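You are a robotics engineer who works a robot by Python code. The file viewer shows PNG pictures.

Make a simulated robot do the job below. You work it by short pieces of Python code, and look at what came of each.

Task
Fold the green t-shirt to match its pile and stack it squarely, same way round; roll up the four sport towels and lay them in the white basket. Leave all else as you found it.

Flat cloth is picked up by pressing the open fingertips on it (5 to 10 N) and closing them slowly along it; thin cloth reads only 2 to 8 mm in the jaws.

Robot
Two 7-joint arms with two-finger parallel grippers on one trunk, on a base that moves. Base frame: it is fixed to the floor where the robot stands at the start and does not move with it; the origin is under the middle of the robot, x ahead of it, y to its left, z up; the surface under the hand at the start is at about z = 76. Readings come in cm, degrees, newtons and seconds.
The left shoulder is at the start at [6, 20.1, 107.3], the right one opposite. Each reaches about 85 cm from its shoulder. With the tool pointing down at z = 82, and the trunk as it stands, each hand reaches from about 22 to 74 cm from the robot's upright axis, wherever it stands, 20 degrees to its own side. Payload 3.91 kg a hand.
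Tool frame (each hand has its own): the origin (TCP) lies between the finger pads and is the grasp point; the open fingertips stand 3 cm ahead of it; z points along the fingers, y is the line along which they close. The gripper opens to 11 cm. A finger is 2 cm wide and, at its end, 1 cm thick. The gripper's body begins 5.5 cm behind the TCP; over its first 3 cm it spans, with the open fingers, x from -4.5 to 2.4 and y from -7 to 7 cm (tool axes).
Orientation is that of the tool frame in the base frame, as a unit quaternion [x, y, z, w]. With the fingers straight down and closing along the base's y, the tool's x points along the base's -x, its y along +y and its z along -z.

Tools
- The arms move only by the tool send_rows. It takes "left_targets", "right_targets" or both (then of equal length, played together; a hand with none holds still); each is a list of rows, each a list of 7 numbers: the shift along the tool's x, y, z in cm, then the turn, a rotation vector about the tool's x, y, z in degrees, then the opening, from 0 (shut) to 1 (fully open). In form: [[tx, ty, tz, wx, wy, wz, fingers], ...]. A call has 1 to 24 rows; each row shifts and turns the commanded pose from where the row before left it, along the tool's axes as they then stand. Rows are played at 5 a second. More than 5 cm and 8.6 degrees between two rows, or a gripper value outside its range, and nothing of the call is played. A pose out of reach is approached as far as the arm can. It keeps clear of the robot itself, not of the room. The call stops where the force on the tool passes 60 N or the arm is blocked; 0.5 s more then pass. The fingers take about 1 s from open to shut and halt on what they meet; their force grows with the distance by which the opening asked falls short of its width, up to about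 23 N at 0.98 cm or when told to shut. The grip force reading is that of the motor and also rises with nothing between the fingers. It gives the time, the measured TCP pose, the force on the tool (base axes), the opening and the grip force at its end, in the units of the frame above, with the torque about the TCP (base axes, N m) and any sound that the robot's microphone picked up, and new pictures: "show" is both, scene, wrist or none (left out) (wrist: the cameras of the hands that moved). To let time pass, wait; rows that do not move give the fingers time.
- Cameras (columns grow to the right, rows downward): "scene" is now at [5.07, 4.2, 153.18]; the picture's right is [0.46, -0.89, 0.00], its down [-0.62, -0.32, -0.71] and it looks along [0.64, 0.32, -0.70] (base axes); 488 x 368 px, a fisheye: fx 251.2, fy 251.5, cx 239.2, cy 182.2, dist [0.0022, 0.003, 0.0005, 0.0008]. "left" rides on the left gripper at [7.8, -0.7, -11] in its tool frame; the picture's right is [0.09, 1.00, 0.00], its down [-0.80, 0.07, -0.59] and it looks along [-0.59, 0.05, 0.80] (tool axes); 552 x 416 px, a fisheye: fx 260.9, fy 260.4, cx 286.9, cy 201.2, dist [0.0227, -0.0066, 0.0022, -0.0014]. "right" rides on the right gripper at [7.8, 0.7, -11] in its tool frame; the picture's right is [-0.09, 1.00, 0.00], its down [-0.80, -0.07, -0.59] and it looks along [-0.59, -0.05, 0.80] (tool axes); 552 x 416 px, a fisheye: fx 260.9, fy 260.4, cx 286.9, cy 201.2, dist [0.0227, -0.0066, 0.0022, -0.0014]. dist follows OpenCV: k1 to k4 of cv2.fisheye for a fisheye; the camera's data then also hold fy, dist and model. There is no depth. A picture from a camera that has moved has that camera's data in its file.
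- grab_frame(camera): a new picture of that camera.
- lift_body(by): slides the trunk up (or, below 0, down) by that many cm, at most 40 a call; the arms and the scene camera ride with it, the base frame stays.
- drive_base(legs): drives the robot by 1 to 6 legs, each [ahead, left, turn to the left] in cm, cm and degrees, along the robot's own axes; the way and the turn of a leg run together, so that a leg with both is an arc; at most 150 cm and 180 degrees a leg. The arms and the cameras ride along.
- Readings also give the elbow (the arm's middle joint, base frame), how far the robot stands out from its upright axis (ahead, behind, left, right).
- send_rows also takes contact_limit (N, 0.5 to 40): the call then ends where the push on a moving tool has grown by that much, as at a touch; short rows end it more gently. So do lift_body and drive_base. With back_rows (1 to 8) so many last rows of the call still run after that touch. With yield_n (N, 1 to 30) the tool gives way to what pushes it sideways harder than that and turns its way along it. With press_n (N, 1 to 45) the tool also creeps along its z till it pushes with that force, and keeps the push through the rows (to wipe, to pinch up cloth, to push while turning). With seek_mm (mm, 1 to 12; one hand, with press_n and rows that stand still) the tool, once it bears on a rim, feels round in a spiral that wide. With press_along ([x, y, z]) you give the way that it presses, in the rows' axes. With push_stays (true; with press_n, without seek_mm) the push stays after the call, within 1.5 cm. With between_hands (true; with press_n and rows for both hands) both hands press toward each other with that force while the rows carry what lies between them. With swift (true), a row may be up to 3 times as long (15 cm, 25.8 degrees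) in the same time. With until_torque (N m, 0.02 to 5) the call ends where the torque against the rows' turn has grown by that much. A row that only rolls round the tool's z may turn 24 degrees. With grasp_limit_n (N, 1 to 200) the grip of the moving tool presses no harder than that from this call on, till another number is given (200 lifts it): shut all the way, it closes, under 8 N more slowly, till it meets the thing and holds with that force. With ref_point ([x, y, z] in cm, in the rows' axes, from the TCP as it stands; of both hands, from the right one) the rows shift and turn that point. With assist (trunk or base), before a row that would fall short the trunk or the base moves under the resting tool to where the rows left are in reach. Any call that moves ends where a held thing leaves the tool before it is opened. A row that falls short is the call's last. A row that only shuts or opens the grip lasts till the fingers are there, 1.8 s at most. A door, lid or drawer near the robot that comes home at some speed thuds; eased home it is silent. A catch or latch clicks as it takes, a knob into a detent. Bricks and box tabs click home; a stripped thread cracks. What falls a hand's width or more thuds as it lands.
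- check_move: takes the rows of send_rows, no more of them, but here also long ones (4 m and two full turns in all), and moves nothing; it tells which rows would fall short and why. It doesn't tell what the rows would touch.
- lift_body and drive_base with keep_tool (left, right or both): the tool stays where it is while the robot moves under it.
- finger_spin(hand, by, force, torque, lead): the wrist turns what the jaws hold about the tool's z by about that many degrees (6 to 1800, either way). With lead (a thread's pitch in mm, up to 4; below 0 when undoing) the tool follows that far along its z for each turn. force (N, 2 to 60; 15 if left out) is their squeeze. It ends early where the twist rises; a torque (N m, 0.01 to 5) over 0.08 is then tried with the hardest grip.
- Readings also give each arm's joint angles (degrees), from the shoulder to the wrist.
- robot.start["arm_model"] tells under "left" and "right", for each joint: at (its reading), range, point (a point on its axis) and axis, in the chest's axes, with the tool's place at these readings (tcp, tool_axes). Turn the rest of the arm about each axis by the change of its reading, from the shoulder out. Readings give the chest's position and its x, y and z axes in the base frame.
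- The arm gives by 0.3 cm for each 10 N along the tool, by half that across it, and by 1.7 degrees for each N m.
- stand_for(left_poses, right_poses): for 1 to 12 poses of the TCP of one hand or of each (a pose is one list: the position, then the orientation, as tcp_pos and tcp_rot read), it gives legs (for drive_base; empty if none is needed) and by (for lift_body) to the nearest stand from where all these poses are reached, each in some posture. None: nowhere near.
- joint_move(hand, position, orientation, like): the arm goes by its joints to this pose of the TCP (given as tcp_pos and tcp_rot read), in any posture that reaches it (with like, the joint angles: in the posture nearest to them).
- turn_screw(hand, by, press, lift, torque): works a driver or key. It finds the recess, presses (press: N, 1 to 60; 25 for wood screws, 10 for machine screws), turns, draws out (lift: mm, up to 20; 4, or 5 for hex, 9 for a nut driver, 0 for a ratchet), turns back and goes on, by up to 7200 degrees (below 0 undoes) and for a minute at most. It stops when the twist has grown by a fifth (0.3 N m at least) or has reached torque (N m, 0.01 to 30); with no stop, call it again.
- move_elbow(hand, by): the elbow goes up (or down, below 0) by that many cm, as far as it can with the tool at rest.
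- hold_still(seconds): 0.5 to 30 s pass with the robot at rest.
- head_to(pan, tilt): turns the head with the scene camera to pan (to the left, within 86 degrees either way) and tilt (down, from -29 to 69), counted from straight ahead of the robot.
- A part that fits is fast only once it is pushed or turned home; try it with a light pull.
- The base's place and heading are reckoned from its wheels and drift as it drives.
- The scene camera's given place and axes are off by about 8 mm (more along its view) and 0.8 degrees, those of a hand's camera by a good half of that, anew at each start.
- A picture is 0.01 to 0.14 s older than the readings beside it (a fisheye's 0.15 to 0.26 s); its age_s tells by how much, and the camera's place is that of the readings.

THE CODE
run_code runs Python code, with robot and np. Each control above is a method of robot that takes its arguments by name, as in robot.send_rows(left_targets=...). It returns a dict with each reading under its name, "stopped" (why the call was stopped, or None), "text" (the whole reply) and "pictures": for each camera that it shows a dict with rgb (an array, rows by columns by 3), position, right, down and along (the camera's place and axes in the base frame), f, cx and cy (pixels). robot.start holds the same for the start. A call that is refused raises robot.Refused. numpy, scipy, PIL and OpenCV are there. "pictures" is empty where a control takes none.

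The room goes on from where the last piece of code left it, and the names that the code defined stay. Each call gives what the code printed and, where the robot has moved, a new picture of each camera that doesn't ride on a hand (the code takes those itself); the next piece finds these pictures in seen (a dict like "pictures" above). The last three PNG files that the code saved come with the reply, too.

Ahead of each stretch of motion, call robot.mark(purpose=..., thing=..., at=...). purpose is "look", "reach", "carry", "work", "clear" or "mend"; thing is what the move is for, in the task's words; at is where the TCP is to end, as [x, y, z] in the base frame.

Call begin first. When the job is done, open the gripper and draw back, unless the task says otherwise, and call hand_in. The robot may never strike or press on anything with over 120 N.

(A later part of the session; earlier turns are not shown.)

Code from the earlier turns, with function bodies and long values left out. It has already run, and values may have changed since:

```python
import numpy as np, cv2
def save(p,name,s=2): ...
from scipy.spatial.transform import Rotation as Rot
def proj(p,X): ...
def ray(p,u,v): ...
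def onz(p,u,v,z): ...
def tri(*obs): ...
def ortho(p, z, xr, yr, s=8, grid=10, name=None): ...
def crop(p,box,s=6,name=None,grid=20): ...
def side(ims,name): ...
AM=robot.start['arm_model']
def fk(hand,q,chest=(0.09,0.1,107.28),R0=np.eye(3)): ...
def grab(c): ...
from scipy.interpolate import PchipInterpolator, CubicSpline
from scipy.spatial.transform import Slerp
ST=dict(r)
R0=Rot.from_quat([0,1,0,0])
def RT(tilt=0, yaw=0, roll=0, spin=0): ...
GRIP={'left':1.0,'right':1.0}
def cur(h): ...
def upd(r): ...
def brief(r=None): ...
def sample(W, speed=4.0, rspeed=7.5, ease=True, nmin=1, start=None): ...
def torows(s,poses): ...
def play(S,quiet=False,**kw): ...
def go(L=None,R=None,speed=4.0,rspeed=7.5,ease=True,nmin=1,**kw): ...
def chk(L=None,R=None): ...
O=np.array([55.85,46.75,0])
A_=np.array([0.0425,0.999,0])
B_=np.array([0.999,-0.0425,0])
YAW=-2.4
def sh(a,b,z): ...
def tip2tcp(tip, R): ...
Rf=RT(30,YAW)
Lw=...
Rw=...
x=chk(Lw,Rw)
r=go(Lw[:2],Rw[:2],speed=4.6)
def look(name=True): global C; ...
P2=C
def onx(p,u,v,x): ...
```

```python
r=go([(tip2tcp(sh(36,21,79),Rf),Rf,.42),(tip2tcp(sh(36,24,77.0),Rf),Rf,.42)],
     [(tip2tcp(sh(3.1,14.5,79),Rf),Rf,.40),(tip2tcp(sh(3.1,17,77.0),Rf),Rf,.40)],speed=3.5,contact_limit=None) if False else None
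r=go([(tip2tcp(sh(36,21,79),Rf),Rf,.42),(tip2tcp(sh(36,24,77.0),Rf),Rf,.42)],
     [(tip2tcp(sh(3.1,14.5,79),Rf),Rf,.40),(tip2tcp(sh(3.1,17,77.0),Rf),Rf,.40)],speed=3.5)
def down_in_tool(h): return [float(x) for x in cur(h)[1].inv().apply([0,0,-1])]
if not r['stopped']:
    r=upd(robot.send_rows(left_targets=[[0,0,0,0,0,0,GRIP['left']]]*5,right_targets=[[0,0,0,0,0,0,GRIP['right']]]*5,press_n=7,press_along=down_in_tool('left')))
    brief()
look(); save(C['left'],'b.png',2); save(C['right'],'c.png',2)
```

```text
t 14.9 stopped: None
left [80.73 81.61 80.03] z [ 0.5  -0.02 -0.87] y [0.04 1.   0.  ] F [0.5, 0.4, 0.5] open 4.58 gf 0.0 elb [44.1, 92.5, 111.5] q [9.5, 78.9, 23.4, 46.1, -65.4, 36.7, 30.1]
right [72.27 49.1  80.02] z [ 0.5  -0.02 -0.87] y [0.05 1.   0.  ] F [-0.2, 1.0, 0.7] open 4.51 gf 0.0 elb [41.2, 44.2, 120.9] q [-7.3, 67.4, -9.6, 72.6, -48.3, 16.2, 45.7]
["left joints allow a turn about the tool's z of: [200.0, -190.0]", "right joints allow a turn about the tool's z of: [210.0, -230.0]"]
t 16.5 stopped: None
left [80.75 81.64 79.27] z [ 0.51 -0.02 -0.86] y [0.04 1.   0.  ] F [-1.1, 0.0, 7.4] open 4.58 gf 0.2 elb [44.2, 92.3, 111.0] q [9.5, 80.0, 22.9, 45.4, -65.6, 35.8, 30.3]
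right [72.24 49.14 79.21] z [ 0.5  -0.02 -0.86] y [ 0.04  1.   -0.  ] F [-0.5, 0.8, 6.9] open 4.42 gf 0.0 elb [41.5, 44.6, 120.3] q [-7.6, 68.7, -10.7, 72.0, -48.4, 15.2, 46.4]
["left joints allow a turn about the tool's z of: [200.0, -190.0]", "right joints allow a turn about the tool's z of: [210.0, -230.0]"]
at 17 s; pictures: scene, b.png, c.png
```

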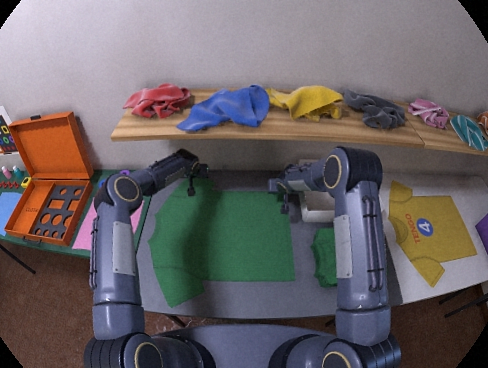

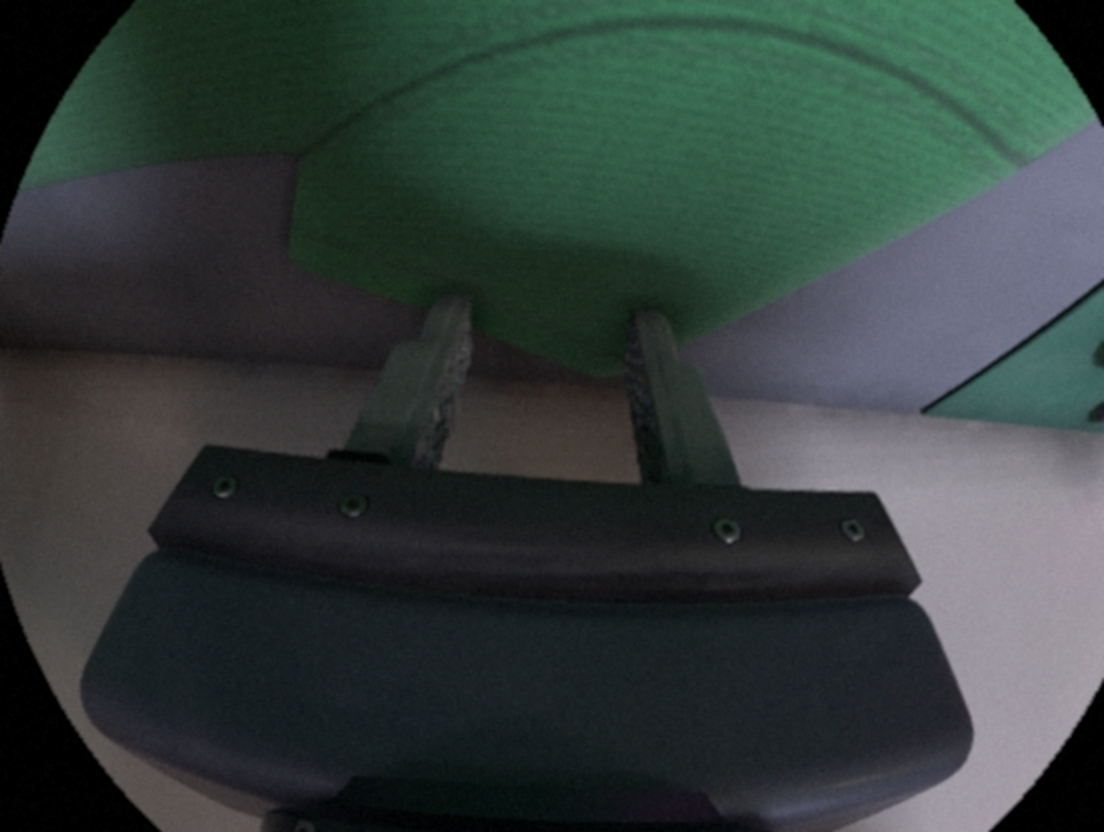

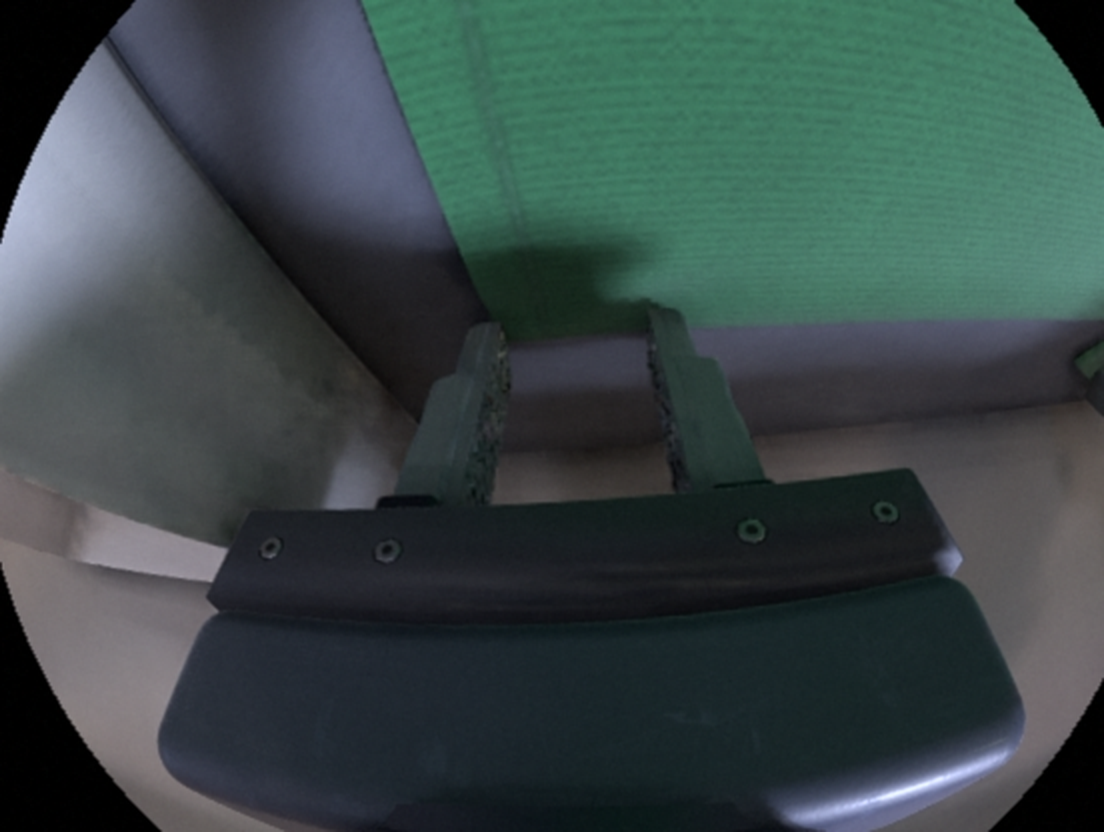

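```python
def pinch(hands,shift=None,n=10,force=7,hold=3,along=None):
    a={}
    for h in hands:
        g0=GRIP[h]; dy=(shift or {}).get(h,0)
        a[h+'_targets']=[[0,dy/n,0,0,0,0,float(g0*(1-(i+1)/n))] for i in range(n)]+[[0,0,0,0,0,0,0]]*hold
    r=upd(robot.send_rows(**a,press_n=force,press_along=along or down_in_tool(hands[0])))
    for h in hands: GRIP[h]=0.0
    brief(r); return r
r=pinch(['left','right'],{'right':1.4})
look(); save(C['left'],'b.png',2); save(C['right'],'c.png',2)
```

```text
t 19.3 stopped: None
left [80.75 81.65 79.28] z [ 0.51 -0.02 -0.86] y [ 0.04  1.   -0.  ] F [1.0, -0.1, 6.9] open 0.54 gf 3.5 elb [44.2, 92.4, 111.0] q [9.6, 79.9, 22.9, 45.5, -65.4, 35.6, 30.1]
right [72.35 50.54 79.22] z [ 0.5  -0.03 -0.87] y [ 0.05  1.   -0.  ] F [-0.6, -0.3, 8.0] open 0.61 gf 6.2 elb [41.6, 45.7, 120.2] q [-9.5, 69.6, -11.2, 71.2, -47.8, 16.0, 47.8]
["left joints allow a turn about the tool's z of: [200.0, -190.0]", "right joints allow a turn about the tool's z of: [210.0, -230.0]"]
at 19 s; pictures: scene, b.png, c.png
```

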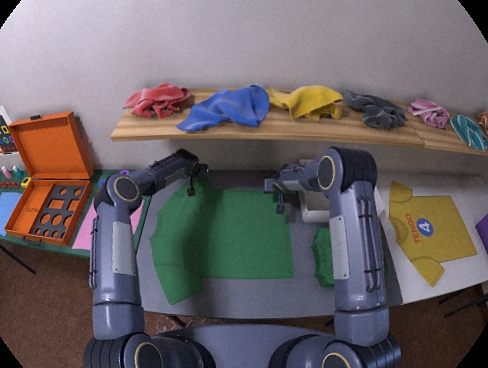

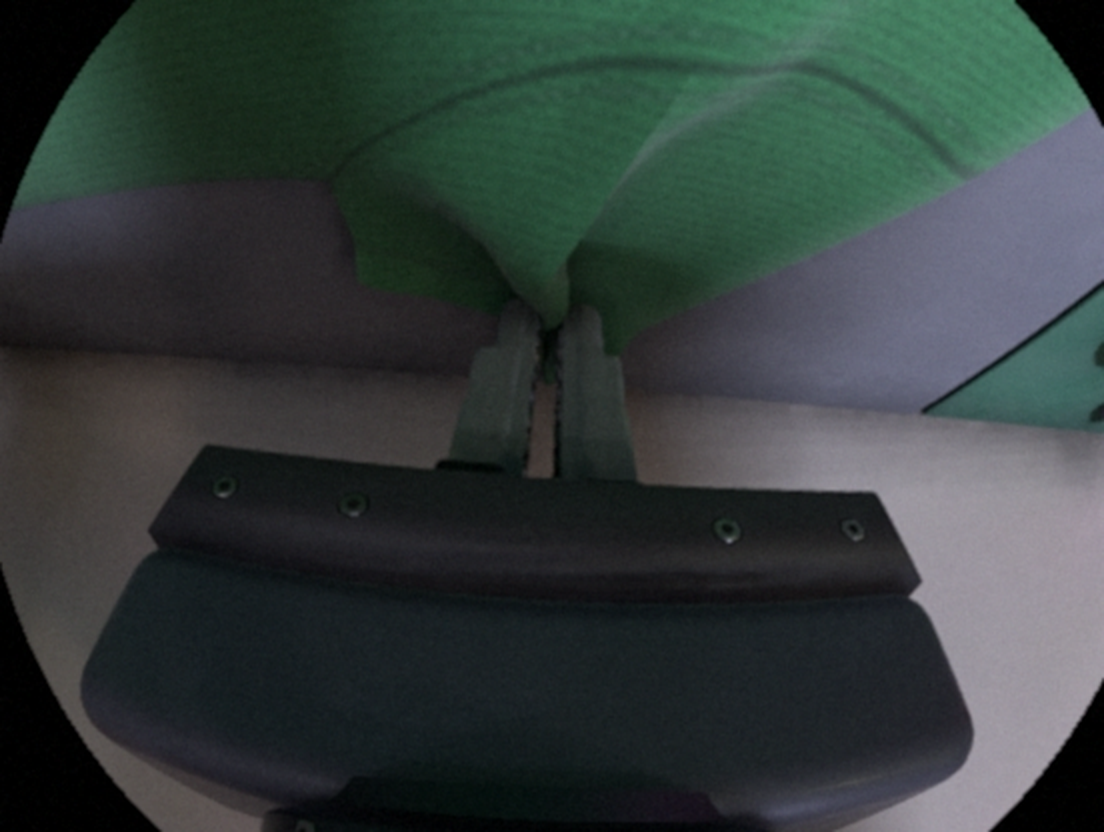

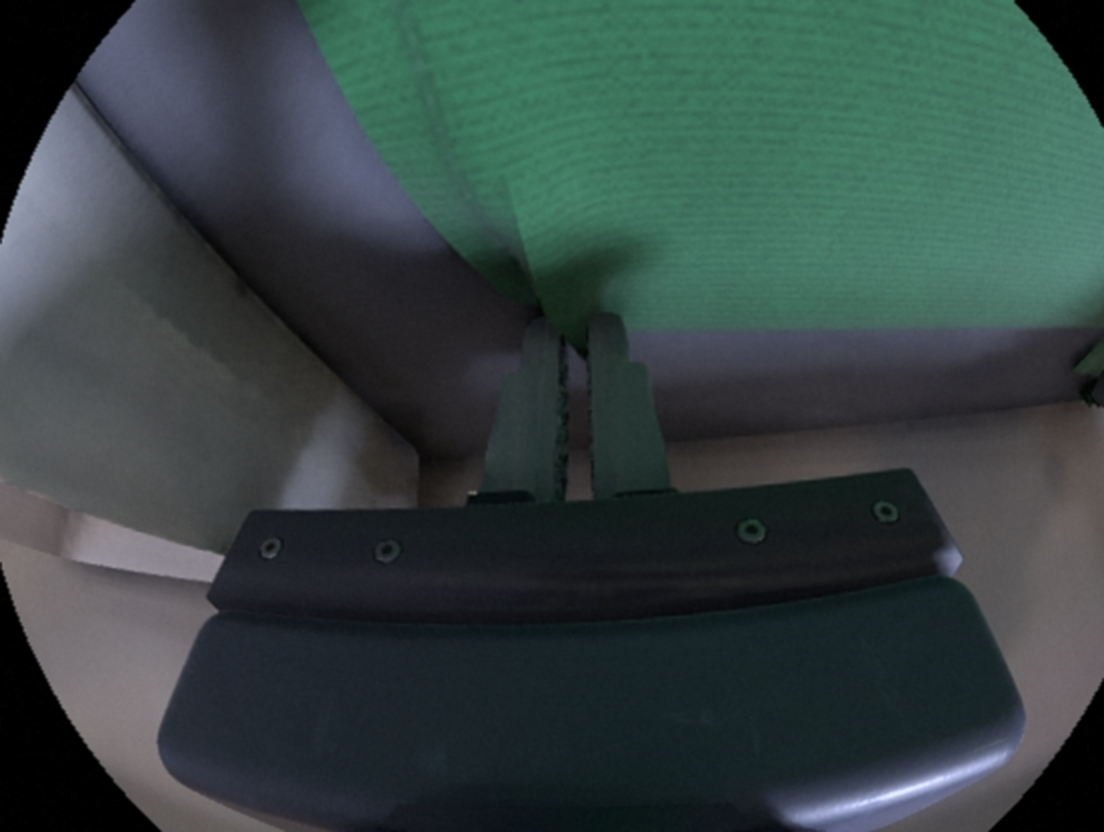

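```python
a=ortho(P2['scene'],76.2,(22,90),(40,104),11,5); b=ortho(C['scene'],76.2,(22,90),(40,104),11,5); side([a,b],'a.png')
```

```text
at 19 s; pictures: a.png
```

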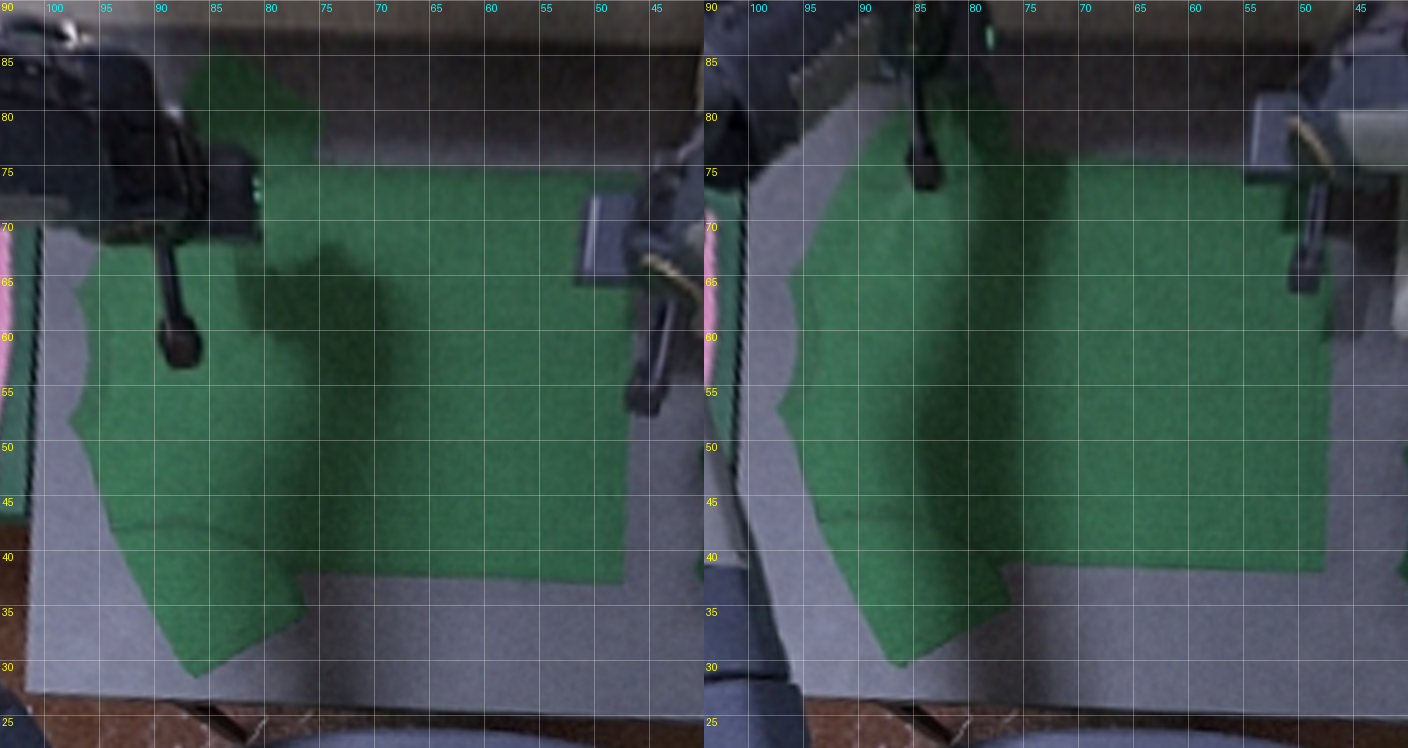

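```python
O=np.array([56.85,46.7,0])
def wp(a,b,z,tilt,g=0,yaw=None):
    R=RT(tilt,YAW if yaw is None else yaw); return (tip2tcp(sh(a,b,z),R),R,g)
def arc(a,b0,rad,th,tilt,sg=1,zs=1.0): return wp(a,b0+sg*rad*np.cos(np.radians(th)),76.3+zs*rad*np.sin(np.radians(th)),tilt)
robot.mark(purpose="work",thing="green t-shirt, fold the far side in",at=[53.5,82.8,80])
ths=[(20,39),(45,48),(80,50),(115,48)]
r=go([arc(36,9.85,13.0,t,k,zs=.92) for t,k in ths],[arc(4.4,9.85,6.3,t,k,zs=1.05) for t,k in ths],speed=2.2,rspeed=4)
look(); save(C['scene'],'a.png',2); save(C['left'],'b.png',2); save(C['right'],'c.png',2)
```

```text
t 22.4 stopped: None
left [61.05 82.63 89.56] z [ 0.74 -0.03 -0.67] y [ 0.04  1.   -0.  ] F [0.8, 0.5, 0.9] open 0.51 gf 3.3 elb [34.5, 99.2, 127.8] q [14.5, 44.6, 18.8, 115.6, -145.1, 36.6, 123.7]
right [62.57 50.81 84.67] z [ 0.74 -0.03 -0.67] y [0.04 1.   0.  ] F [-0.1, 1.7, 0.7] open 0.48 gf 3.9 elb [32.8, 66.1, 122.0] q [-48.3, 78.7, -58.5, 108.0, -22.9, -31.2, 62.1]
["left joints allow a turn about the tool's z of: [330.0, -130.0]", "right joints allow a turn about the tool's z of: [300.0, -290.0]"]
at 23 s; pictures: scene, a.png, b.png, c.png
```

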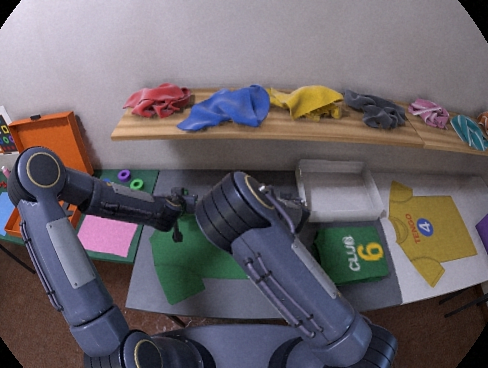

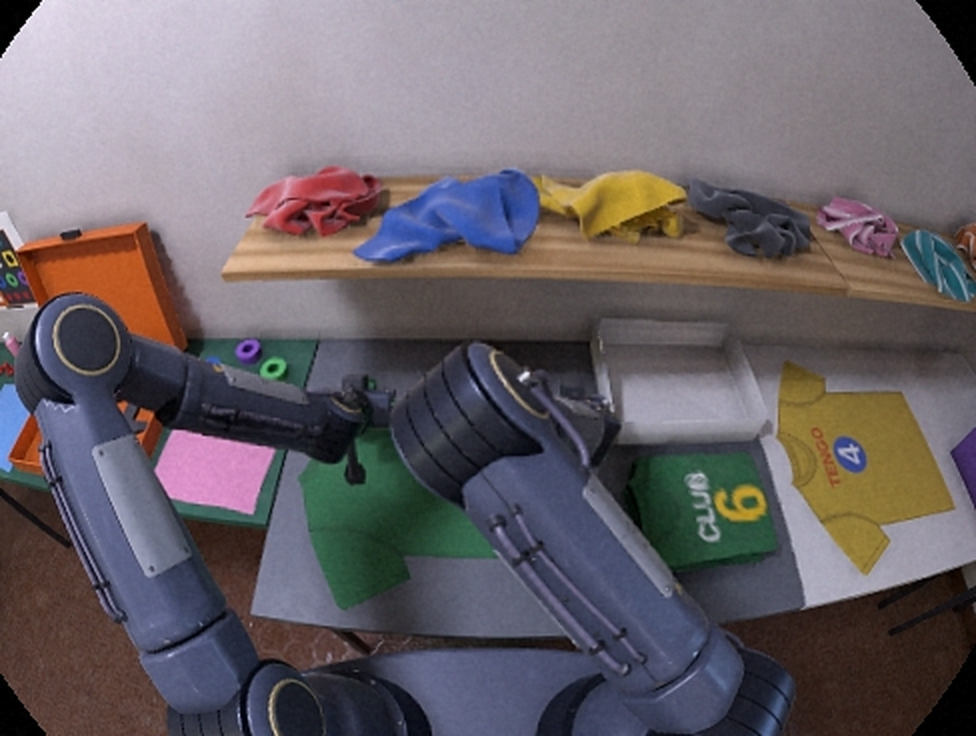

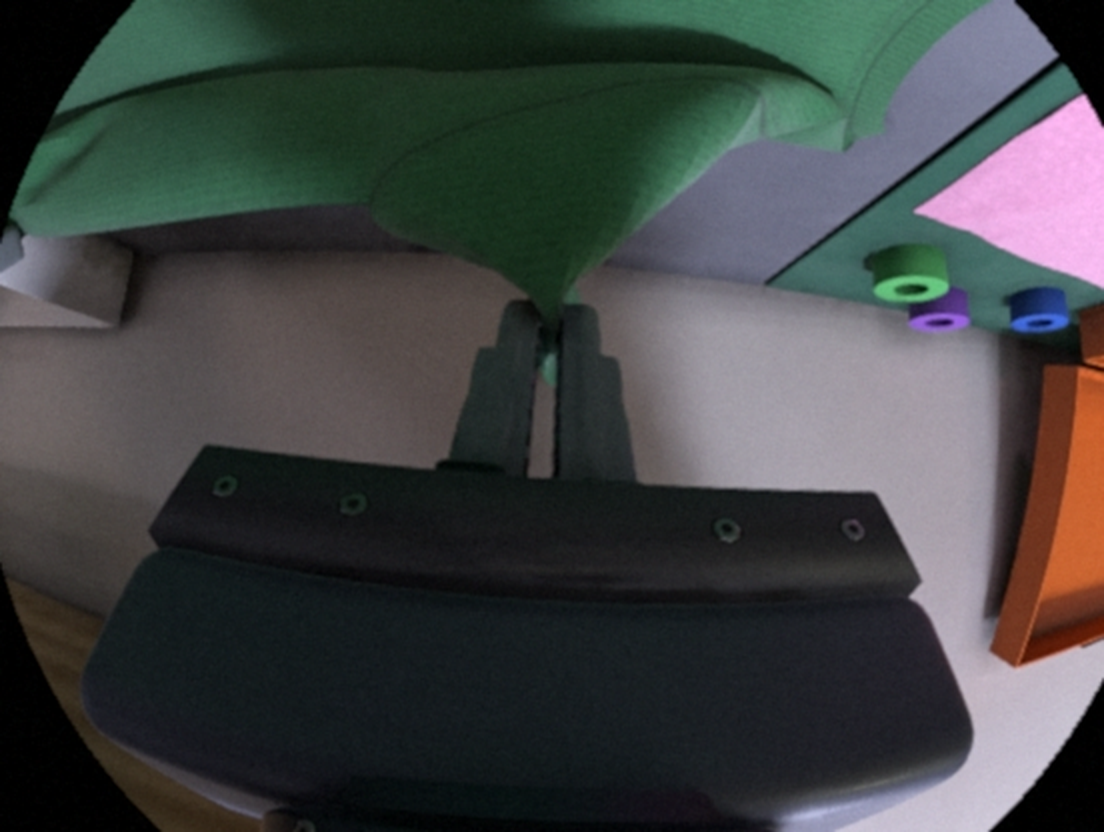

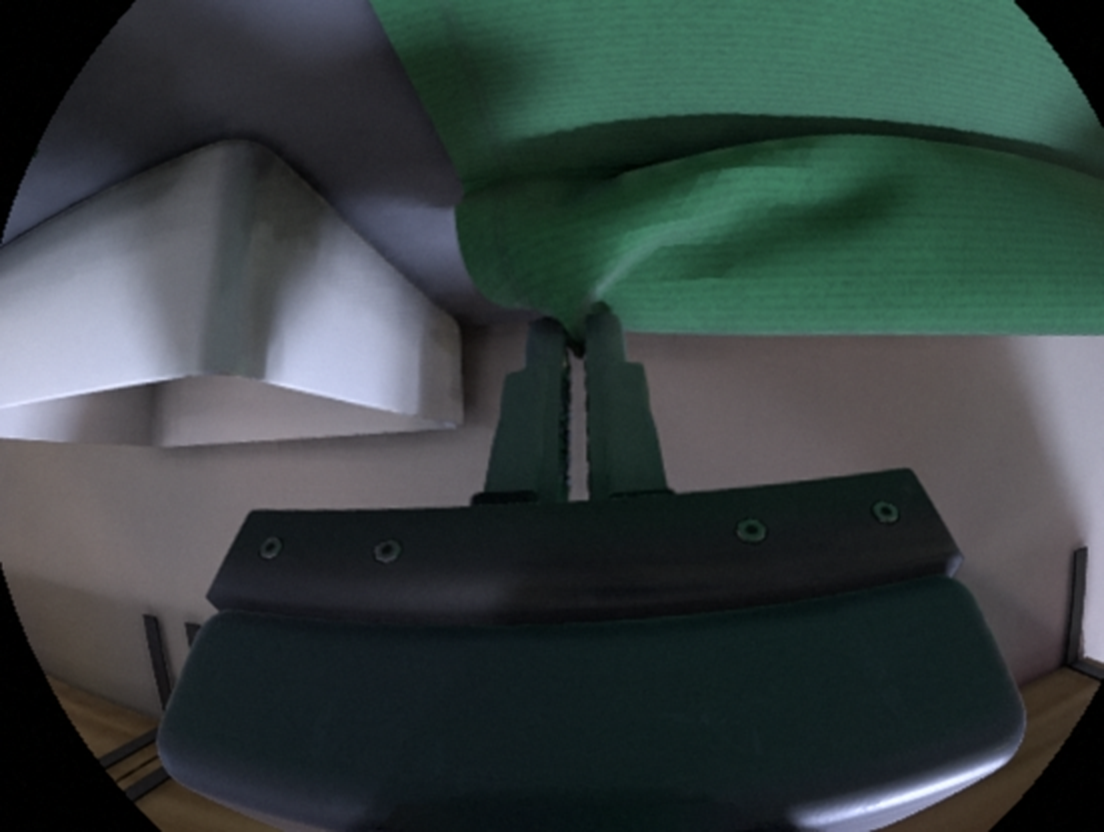

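```python
a=ortho(C['scene'],76.2,(22,90),(40,104),10,5); b=ortho(C['left'],76.2,(22,90),(40,104),10,5); side([a,b],'a.png')
print(onz(C['left'],443,67,76.2), onz(C['right'],185,0,76.2),onz(C['right'],230,92,76.2))
```

```text
[64.9  95.92 76.2 ] [56.55 47.48 76.2 ] [65.64 46.94 76.2 ]
at 23 s; pictures: a.png
```

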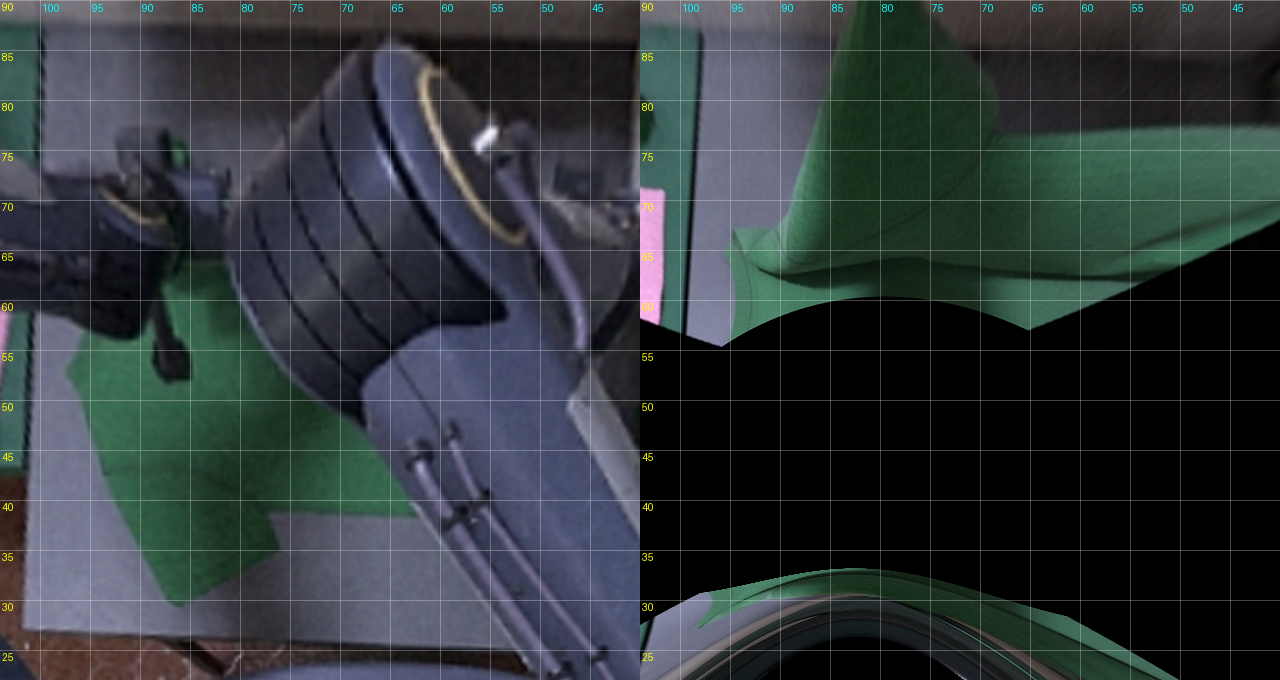

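```python
r=go([wp(36,-0.5,85.0,53),wp(36,-4.2,80.5,56)],[wp(4.0,4.6,81.5,53),wp(3.8,2.8,79.8,56)],speed=2.0,rspeed=4)
look(); save(C['scene'],'a.png',2); save(C['left'],'b.png',2); save(C['right'],'c.png',2)
```

```text
t 24.9 stopped: None
left [53.77 82.84 85.44] z [ 0.81 -0.03 -0.59] y [0.04 1.   0.  ] F [0.8, 0.7, 0.9] open 0.51 gf 3.6 elb [32.4, 112.2, 108.6] q [50.3, 72.4, 51.7, 129.7, -163.9, 69.3, 100.8]
right [58.04 50.5  82.62] z [ 0.82 -0.04 -0.57] y [ 0.04  1.   -0.  ] F [-0.2, 2.2, 0.9] open 0.48 gf 3.1 elb [30.8, 71.1, 116.0] q [-54.0, 91.5, -59.7, 117.4, -4.1, -46.6, 59.5]
['left hand out of reach, approached as far as the arm can: row 6 (row 6: joint 5 at its end (1 is at the shoulder); short by 1.9 cm and 1.0 degrees)', "left joints allow a turn about the tool's z of: [280.0, -90.0]", "right joints allow a turn about the tool's z of: [290.0, -270.0]"]
at 25 s; pictures: scene, a.png, b.png, c.png
```

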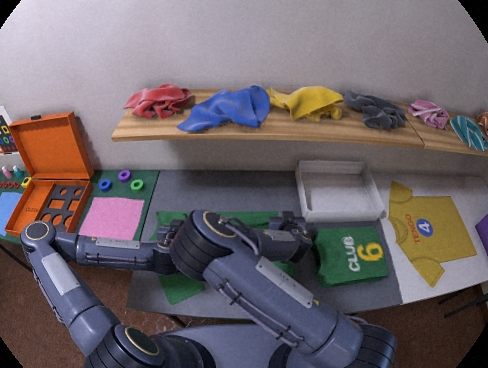

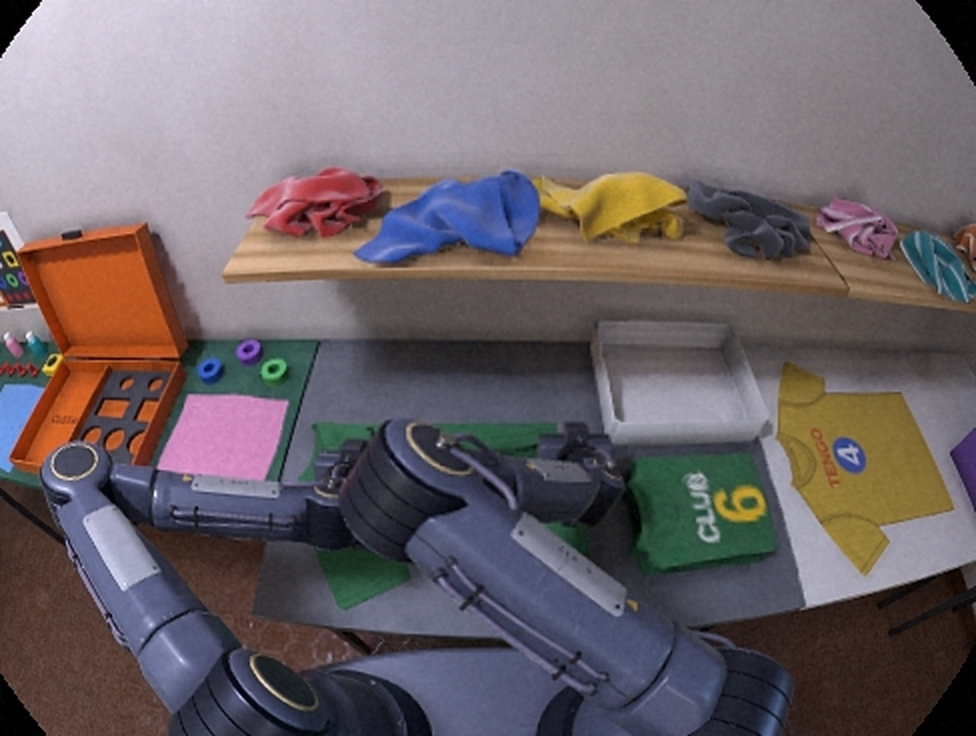

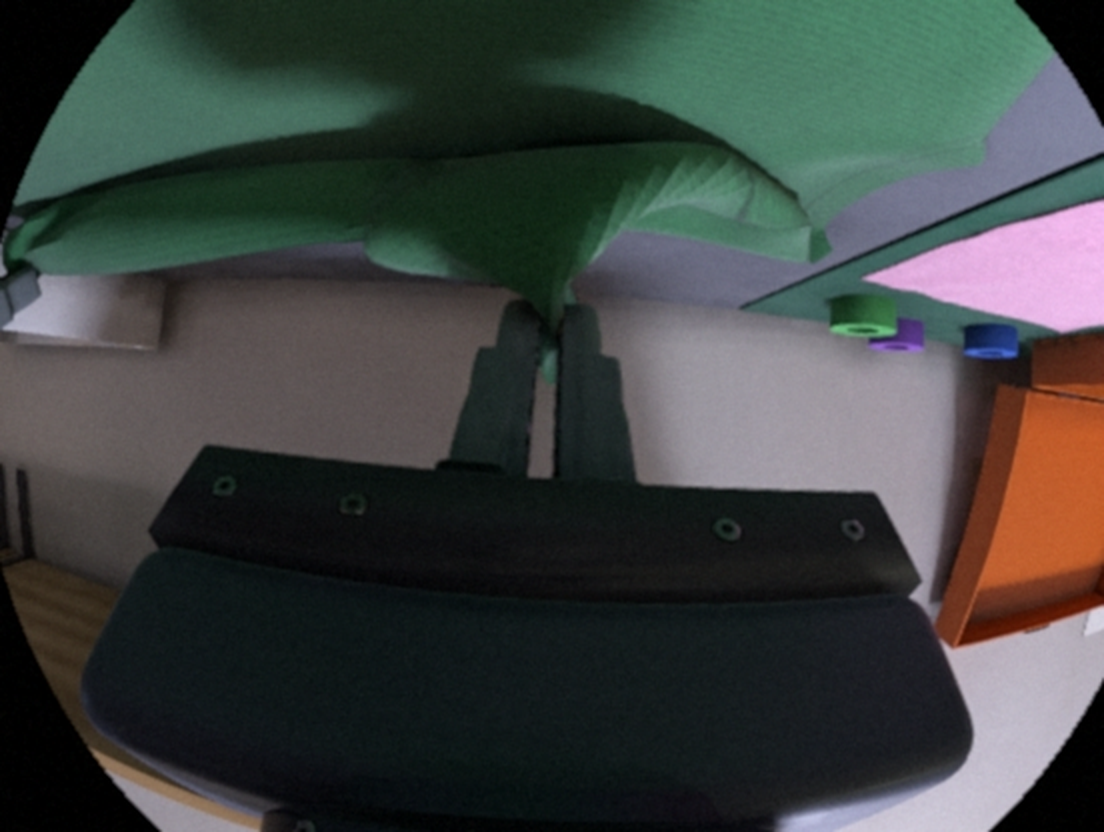

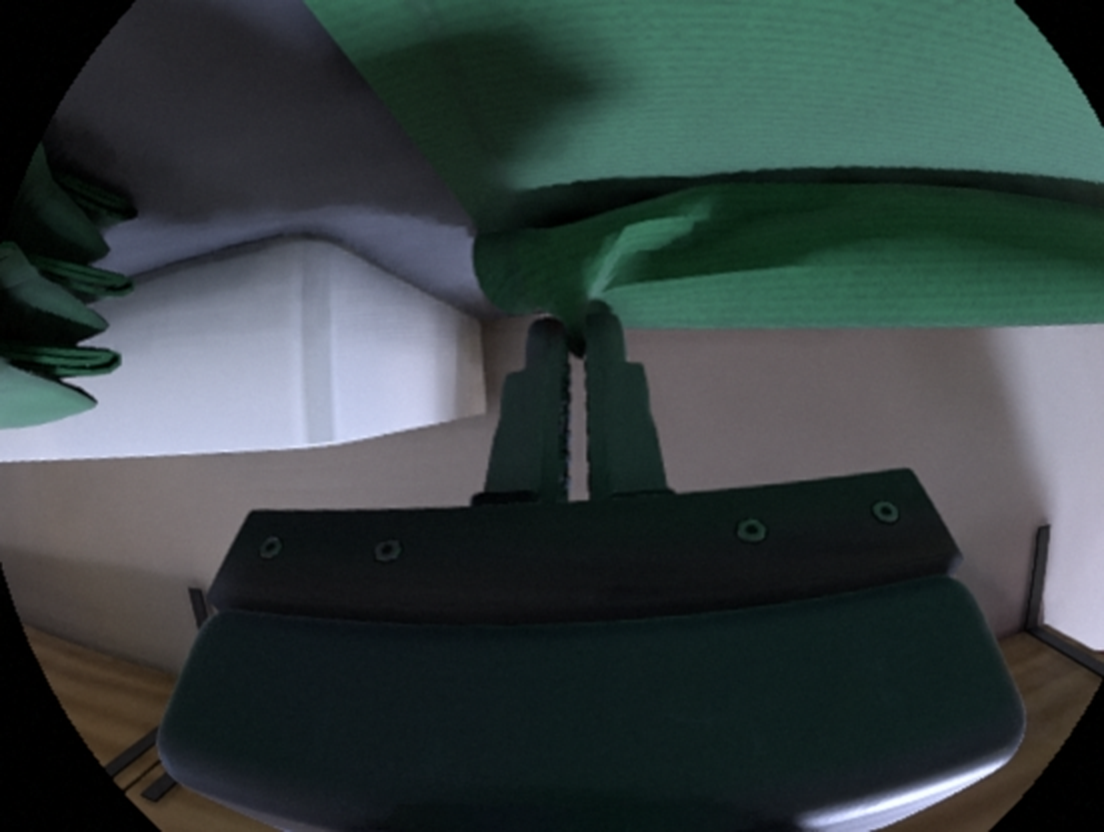

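```python
a=ortho(C['scene'],77,(22,90),(40,104),11,5); b=crop(C['scene'],(140,190,320,310),4,grid=0); side([a,b],'a.png')
def bright(p,g=0.6):
    q=dict(p); q['rgb']=(255*(p['rgb']/255.)**g).astype(np.uint8); return q
crop(bright(C['left']),(0,20,520,200),3,'b.png',grid=0); crop(bright(C['right']),(180,50,552,200),4,'c.png',grid=0)
```

```text
at 25 s; pictures: a.png, b.png, c.png
```

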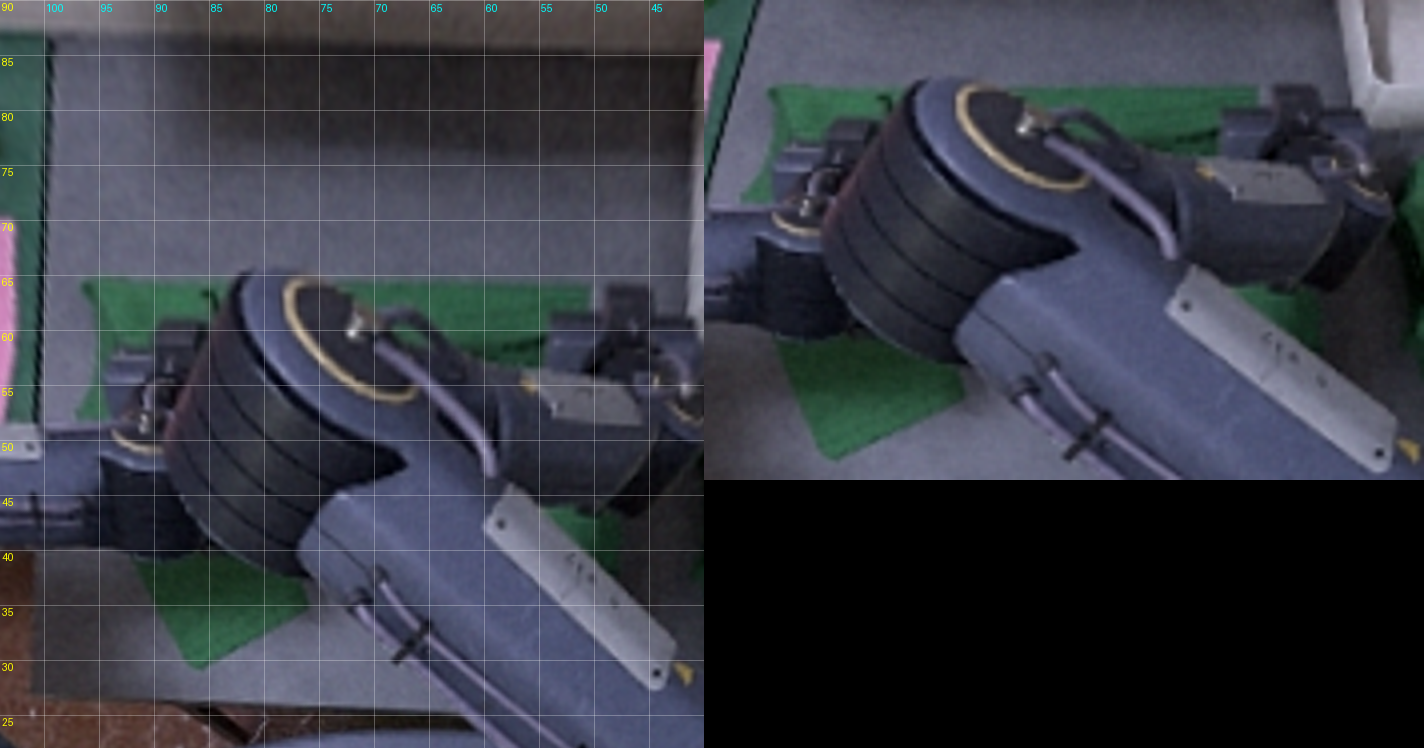

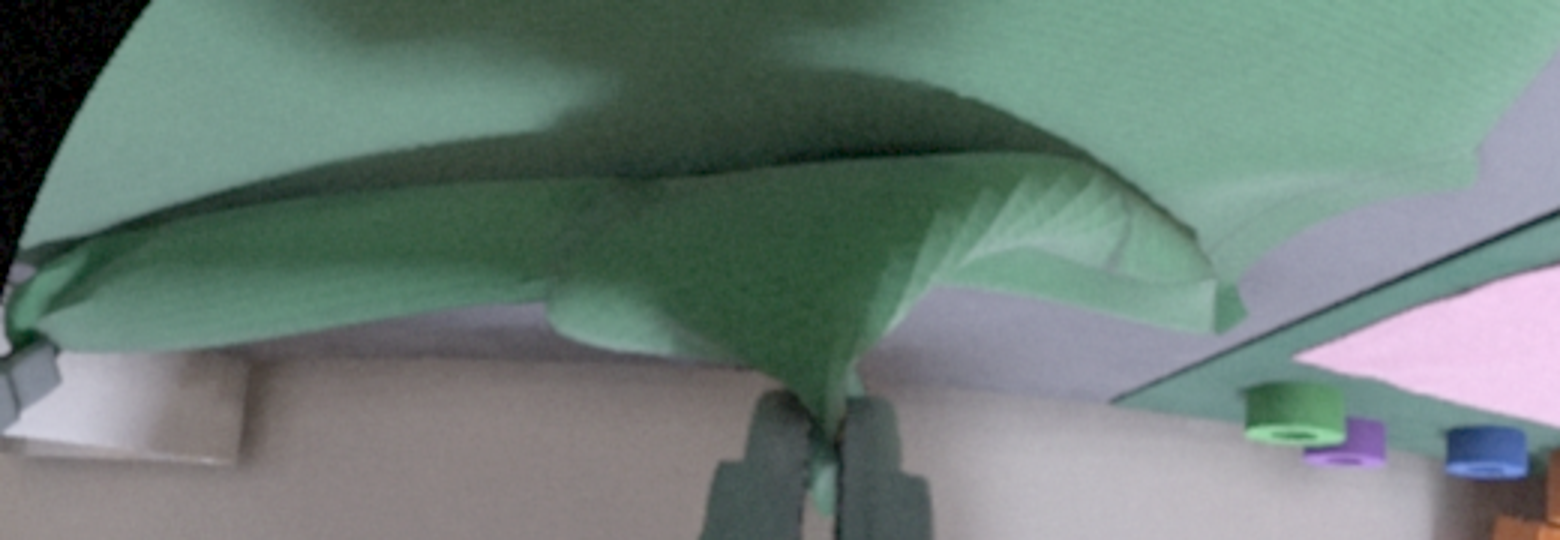

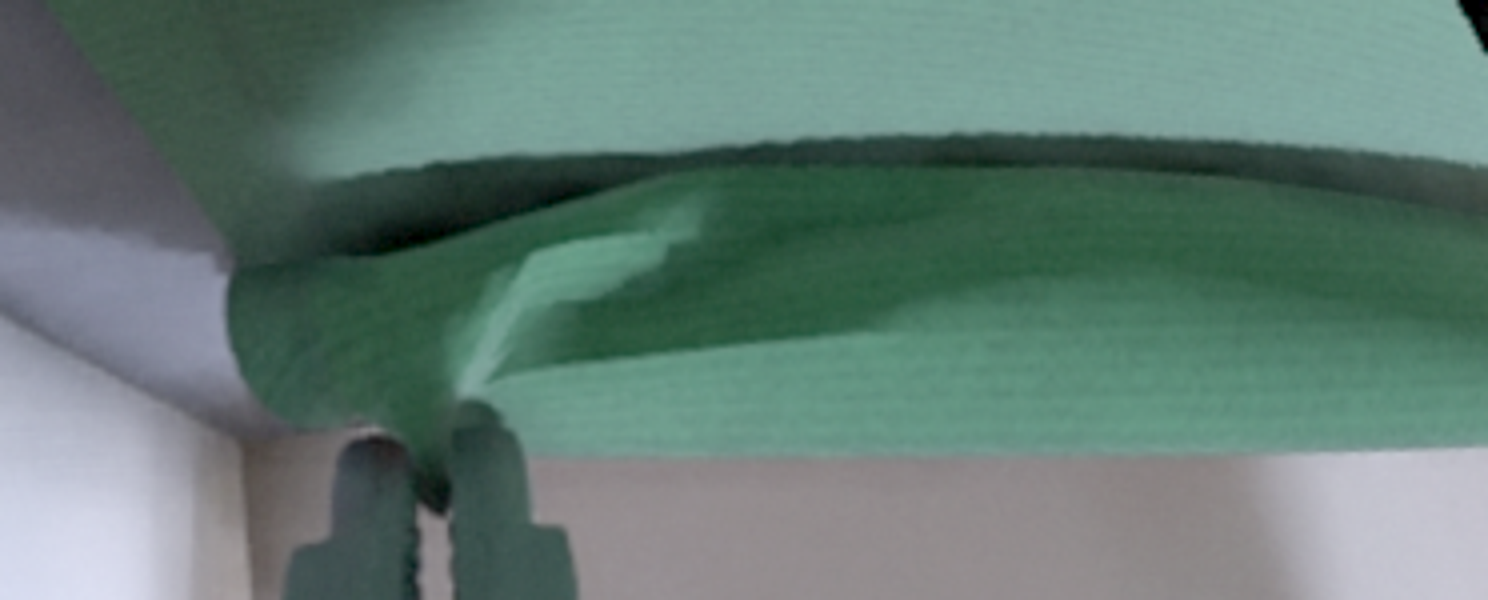

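```python
def tip(h):
    p,R,g=cur(h); return p-(tip2tcp([0,0,0],R))
def insh(p): return np.array([(p-O)@A_,(p-O)@B_,p[2]])
print(insh(tip('left')),insh(tip('right')))
bl=insh(tip('left'))[1]; br=insh(tip('right'))[1]
r=go([wp(36,bl+6.5,81.3,57)],[wp(3.8,br+4.2,79.8,57)],speed=1.3,rspeed=4)
look(); ortho(C['scene'],77,(22,90),(40,104),11,5,'a.png'); crop(bright(C['left']),(0,0,552,200),2,'b.png',grid=0); crop(bright(C['right']),(0,0,552,200),2,'c.png',grid=0)
```

```text
[35.98 -2.71 82.95] [ 3.85  2.98 80.17]
t 26.6 stopped: None
left [54.99 82.78 85.14] z [ 0.82 -0.03 -0.58] y [0.04 1.   0.  ] F [0.9, 0.8, 0.9] open 0.51 gf 2.8 elb [32.4, 112.2, 107.6] q [50.6, 73.9, 52.7, 127.4, -164.2, 68.2, 99.0]
right [59.03 50.47 82.51] z [ 0.83 -0.04 -0.56] y [ 0.04  1.   -0.  ] F [-0.4, 2.4, 1.1] open 0.48 gf 3.8 elb [31.2, 70.8, 115.8] q [-53.1, 91.5, -60.1, 115.6, -4.3, -45.8, 59.4]
['left hand out of reach, approached as far as the arm can: row 2 (row 2: joint 5 at its end (1 is at the shoulder); short by 0.4 cm and 0.0 degrees)', "left joints allow a turn about the tool's z of: [280.0, -90.0]", "right joints allow a turn about the tool's z of: [290.0, -270.0]"]
at 28 s; pictures: scene, a.png, b.png, c.png
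```

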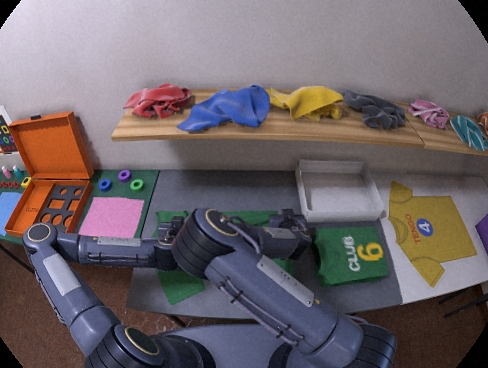

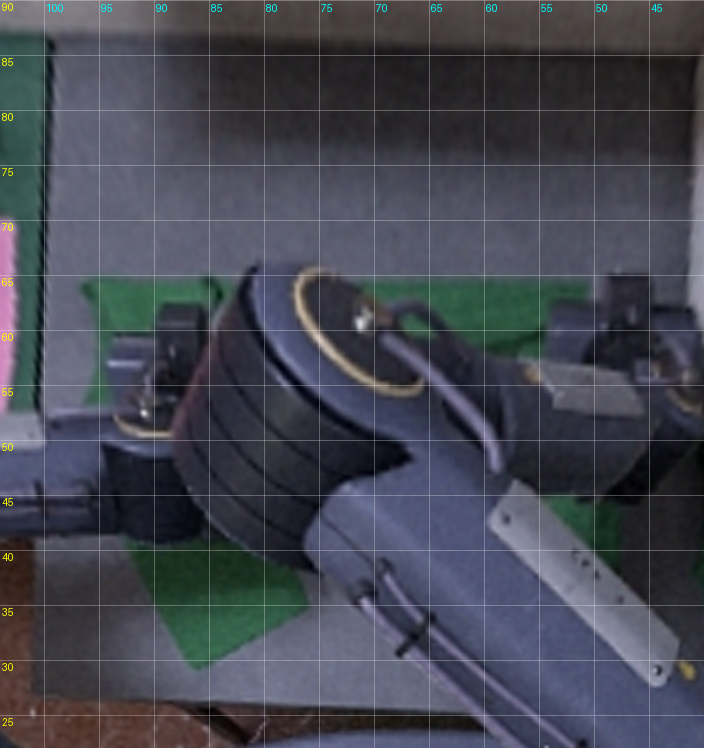

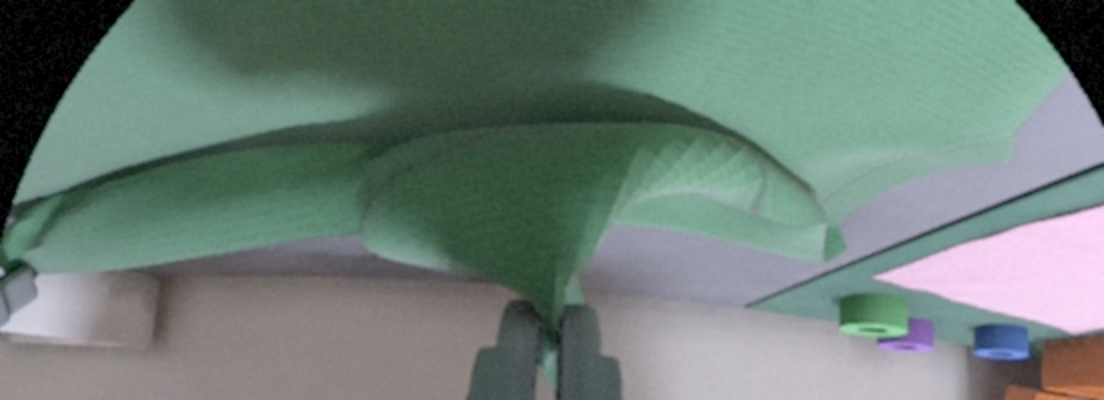

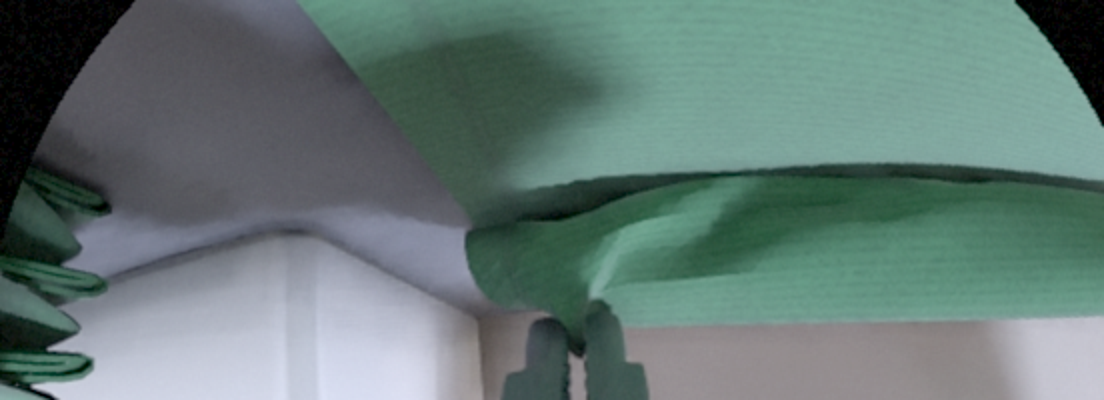

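```python
from scipy.optimize import least_squares
def chest():
    return np.array(ST['chest position']),np.array(ST['chest axes']).T
def FK(h,q):
    c,Rc=chest(); return fk(h,q,c,Rc)
def swivel(h,q):
    _,_,pts,_=FK(h,q); S,E,W=pts[1],pts[3],pts[5]
    n=(W-S)/np.linalg.norm(W-S); up=np.array([0,0,1.]); up-=n*(up@n); up/=np.linalg.norm(up)
    out=np.cross(up,n)*(1 if h=='left' else -1); e=E-S
    return np.degrees(np.arctan2(e@out,e@up))
def ik(h,p,R,q0,sw=None,lim=False):
    rg=np.array(AM[h]['range'])
    def f(q):
        t,T,_,_=FK(h,q); e=np.r_[t-p,np.degrees((Rot.from_matrix(T)*R.inv()).as_rotvec())*.5]
        if sw is None: return np.r_[e,0.003*(q-q0)]
        return np.r_[e,.2*(swivel(h,q)-sw)]
    q0=np.array(q0,float)
    s=least_squares(f,np.clip(q0,rg[:,0]+.01,rg[:,1]-.01) if lim else q0,bounds=(rg[:,0],rg[:,1]) if lim else (-np.inf,np.inf))
    return s.x,np.linalg.norm(s.fun[:6])
for h in ('left','right'):
    q=np.array(ST[h+'_joint angles']); p,R,_=cur(h); print(h,'sw',swivel(h,q),FK(h,q)[0],p)
    for d in (1,-1):
        qq=q.copy(); s0=swivel(h,q)
        for k in range(1,6):
            qq,e=ik(h,p,R,qq,s0+d*k*15); print(round(s0+d*k*15),qq.round(0),FK(h,qq)[2][3].round(0),round(e,2))
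chk([wp(36,0.5,85.5,52),wp(36,3.5,86.3,52)],[wp(3.8,5.5,81.8,54),wp(3.8,7,82,54)]);
```

```text
left sw 76.39709548871201 [54.93 82.72 85.22] [54.99 82.78 85.14]
91 [  58.   85.   62.  127. -165.   72.   85.] [ 30. 113. 100.] 0.0
106 [  63.   96.   69.  127. -166.   75.   71.] [ 27. 112.  94.] 0.0
121 [  67.  109.   76.  127. -169.   78.   57.] [ 24. 110.  87.] 0.0
136 [  69.  121.   83.  127. -172.   81.   43.] [ 22. 105.  82.] 0.0
151 [  70.  134.   90.  127. -175.   82.   29.] [20. 99. 77.] 0.0
61 [  41.   65.   42.  127. -165.   64.  114.] [ 35. 109. 114.] 0.0
46 [  29.   57.   28.  127. -166.   61.  129.] [ 37. 105. 120.] 0.0
31 [  15.   53.   12.  127. -169.   58.  145.] [ 38.  99. 124.] 0.0
16 [  -2.   52.   -6.  127. -172.   55.  161.] [ 38.  92. 127.] 0.0
1 [ -17.   55.  -23.  127. -177.   54.  178.] [ 38.  84. 128.] 0.0
right sw -50.90993729405476 [58.97 50.41 82.57] [59.03 50.47 82.51]
-36 [-46.  82. -51. 115.   2. -45.  41.] [ 34.  66. 120.] 0.0
-21 [-38.  73. -40. 115.   7. -46.  22.] [ 36.  60. 123.] 0.0
-6 [-27.  66. -27. 115.  12. -49.   5.] [ 38.  53. 125.] 0.0
9 [-14.  62. -13. 115.  16. -52. -12.] [ 39.  46. 125.] 0.0
24 [ -0.  61.   2. 115.  18. -56. -28.] [ 40.  39. 123.] 0.0
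-66 [-58. 103. -68. 115.  -9. -47.  77.] [ 28.  74. 110.] 0.0
-81 [-62. 114. -76. 115. -14. -50.  95.] [ 25.  76. 104.] 0.0
-96 [-65. 126. -83. 115. -17. -53. 111.] [23. 75. 97.] 0.0
-111 [-66. 138. -92. 115. -18. -57. 126.] [20. 73. 91.] 0.0
-126 [ -63.  150. -103.  115.  -18.  -61.  141.] [19. 70. 85.] 0.0
every row is in reach
at 28 s; pictures: scene
```

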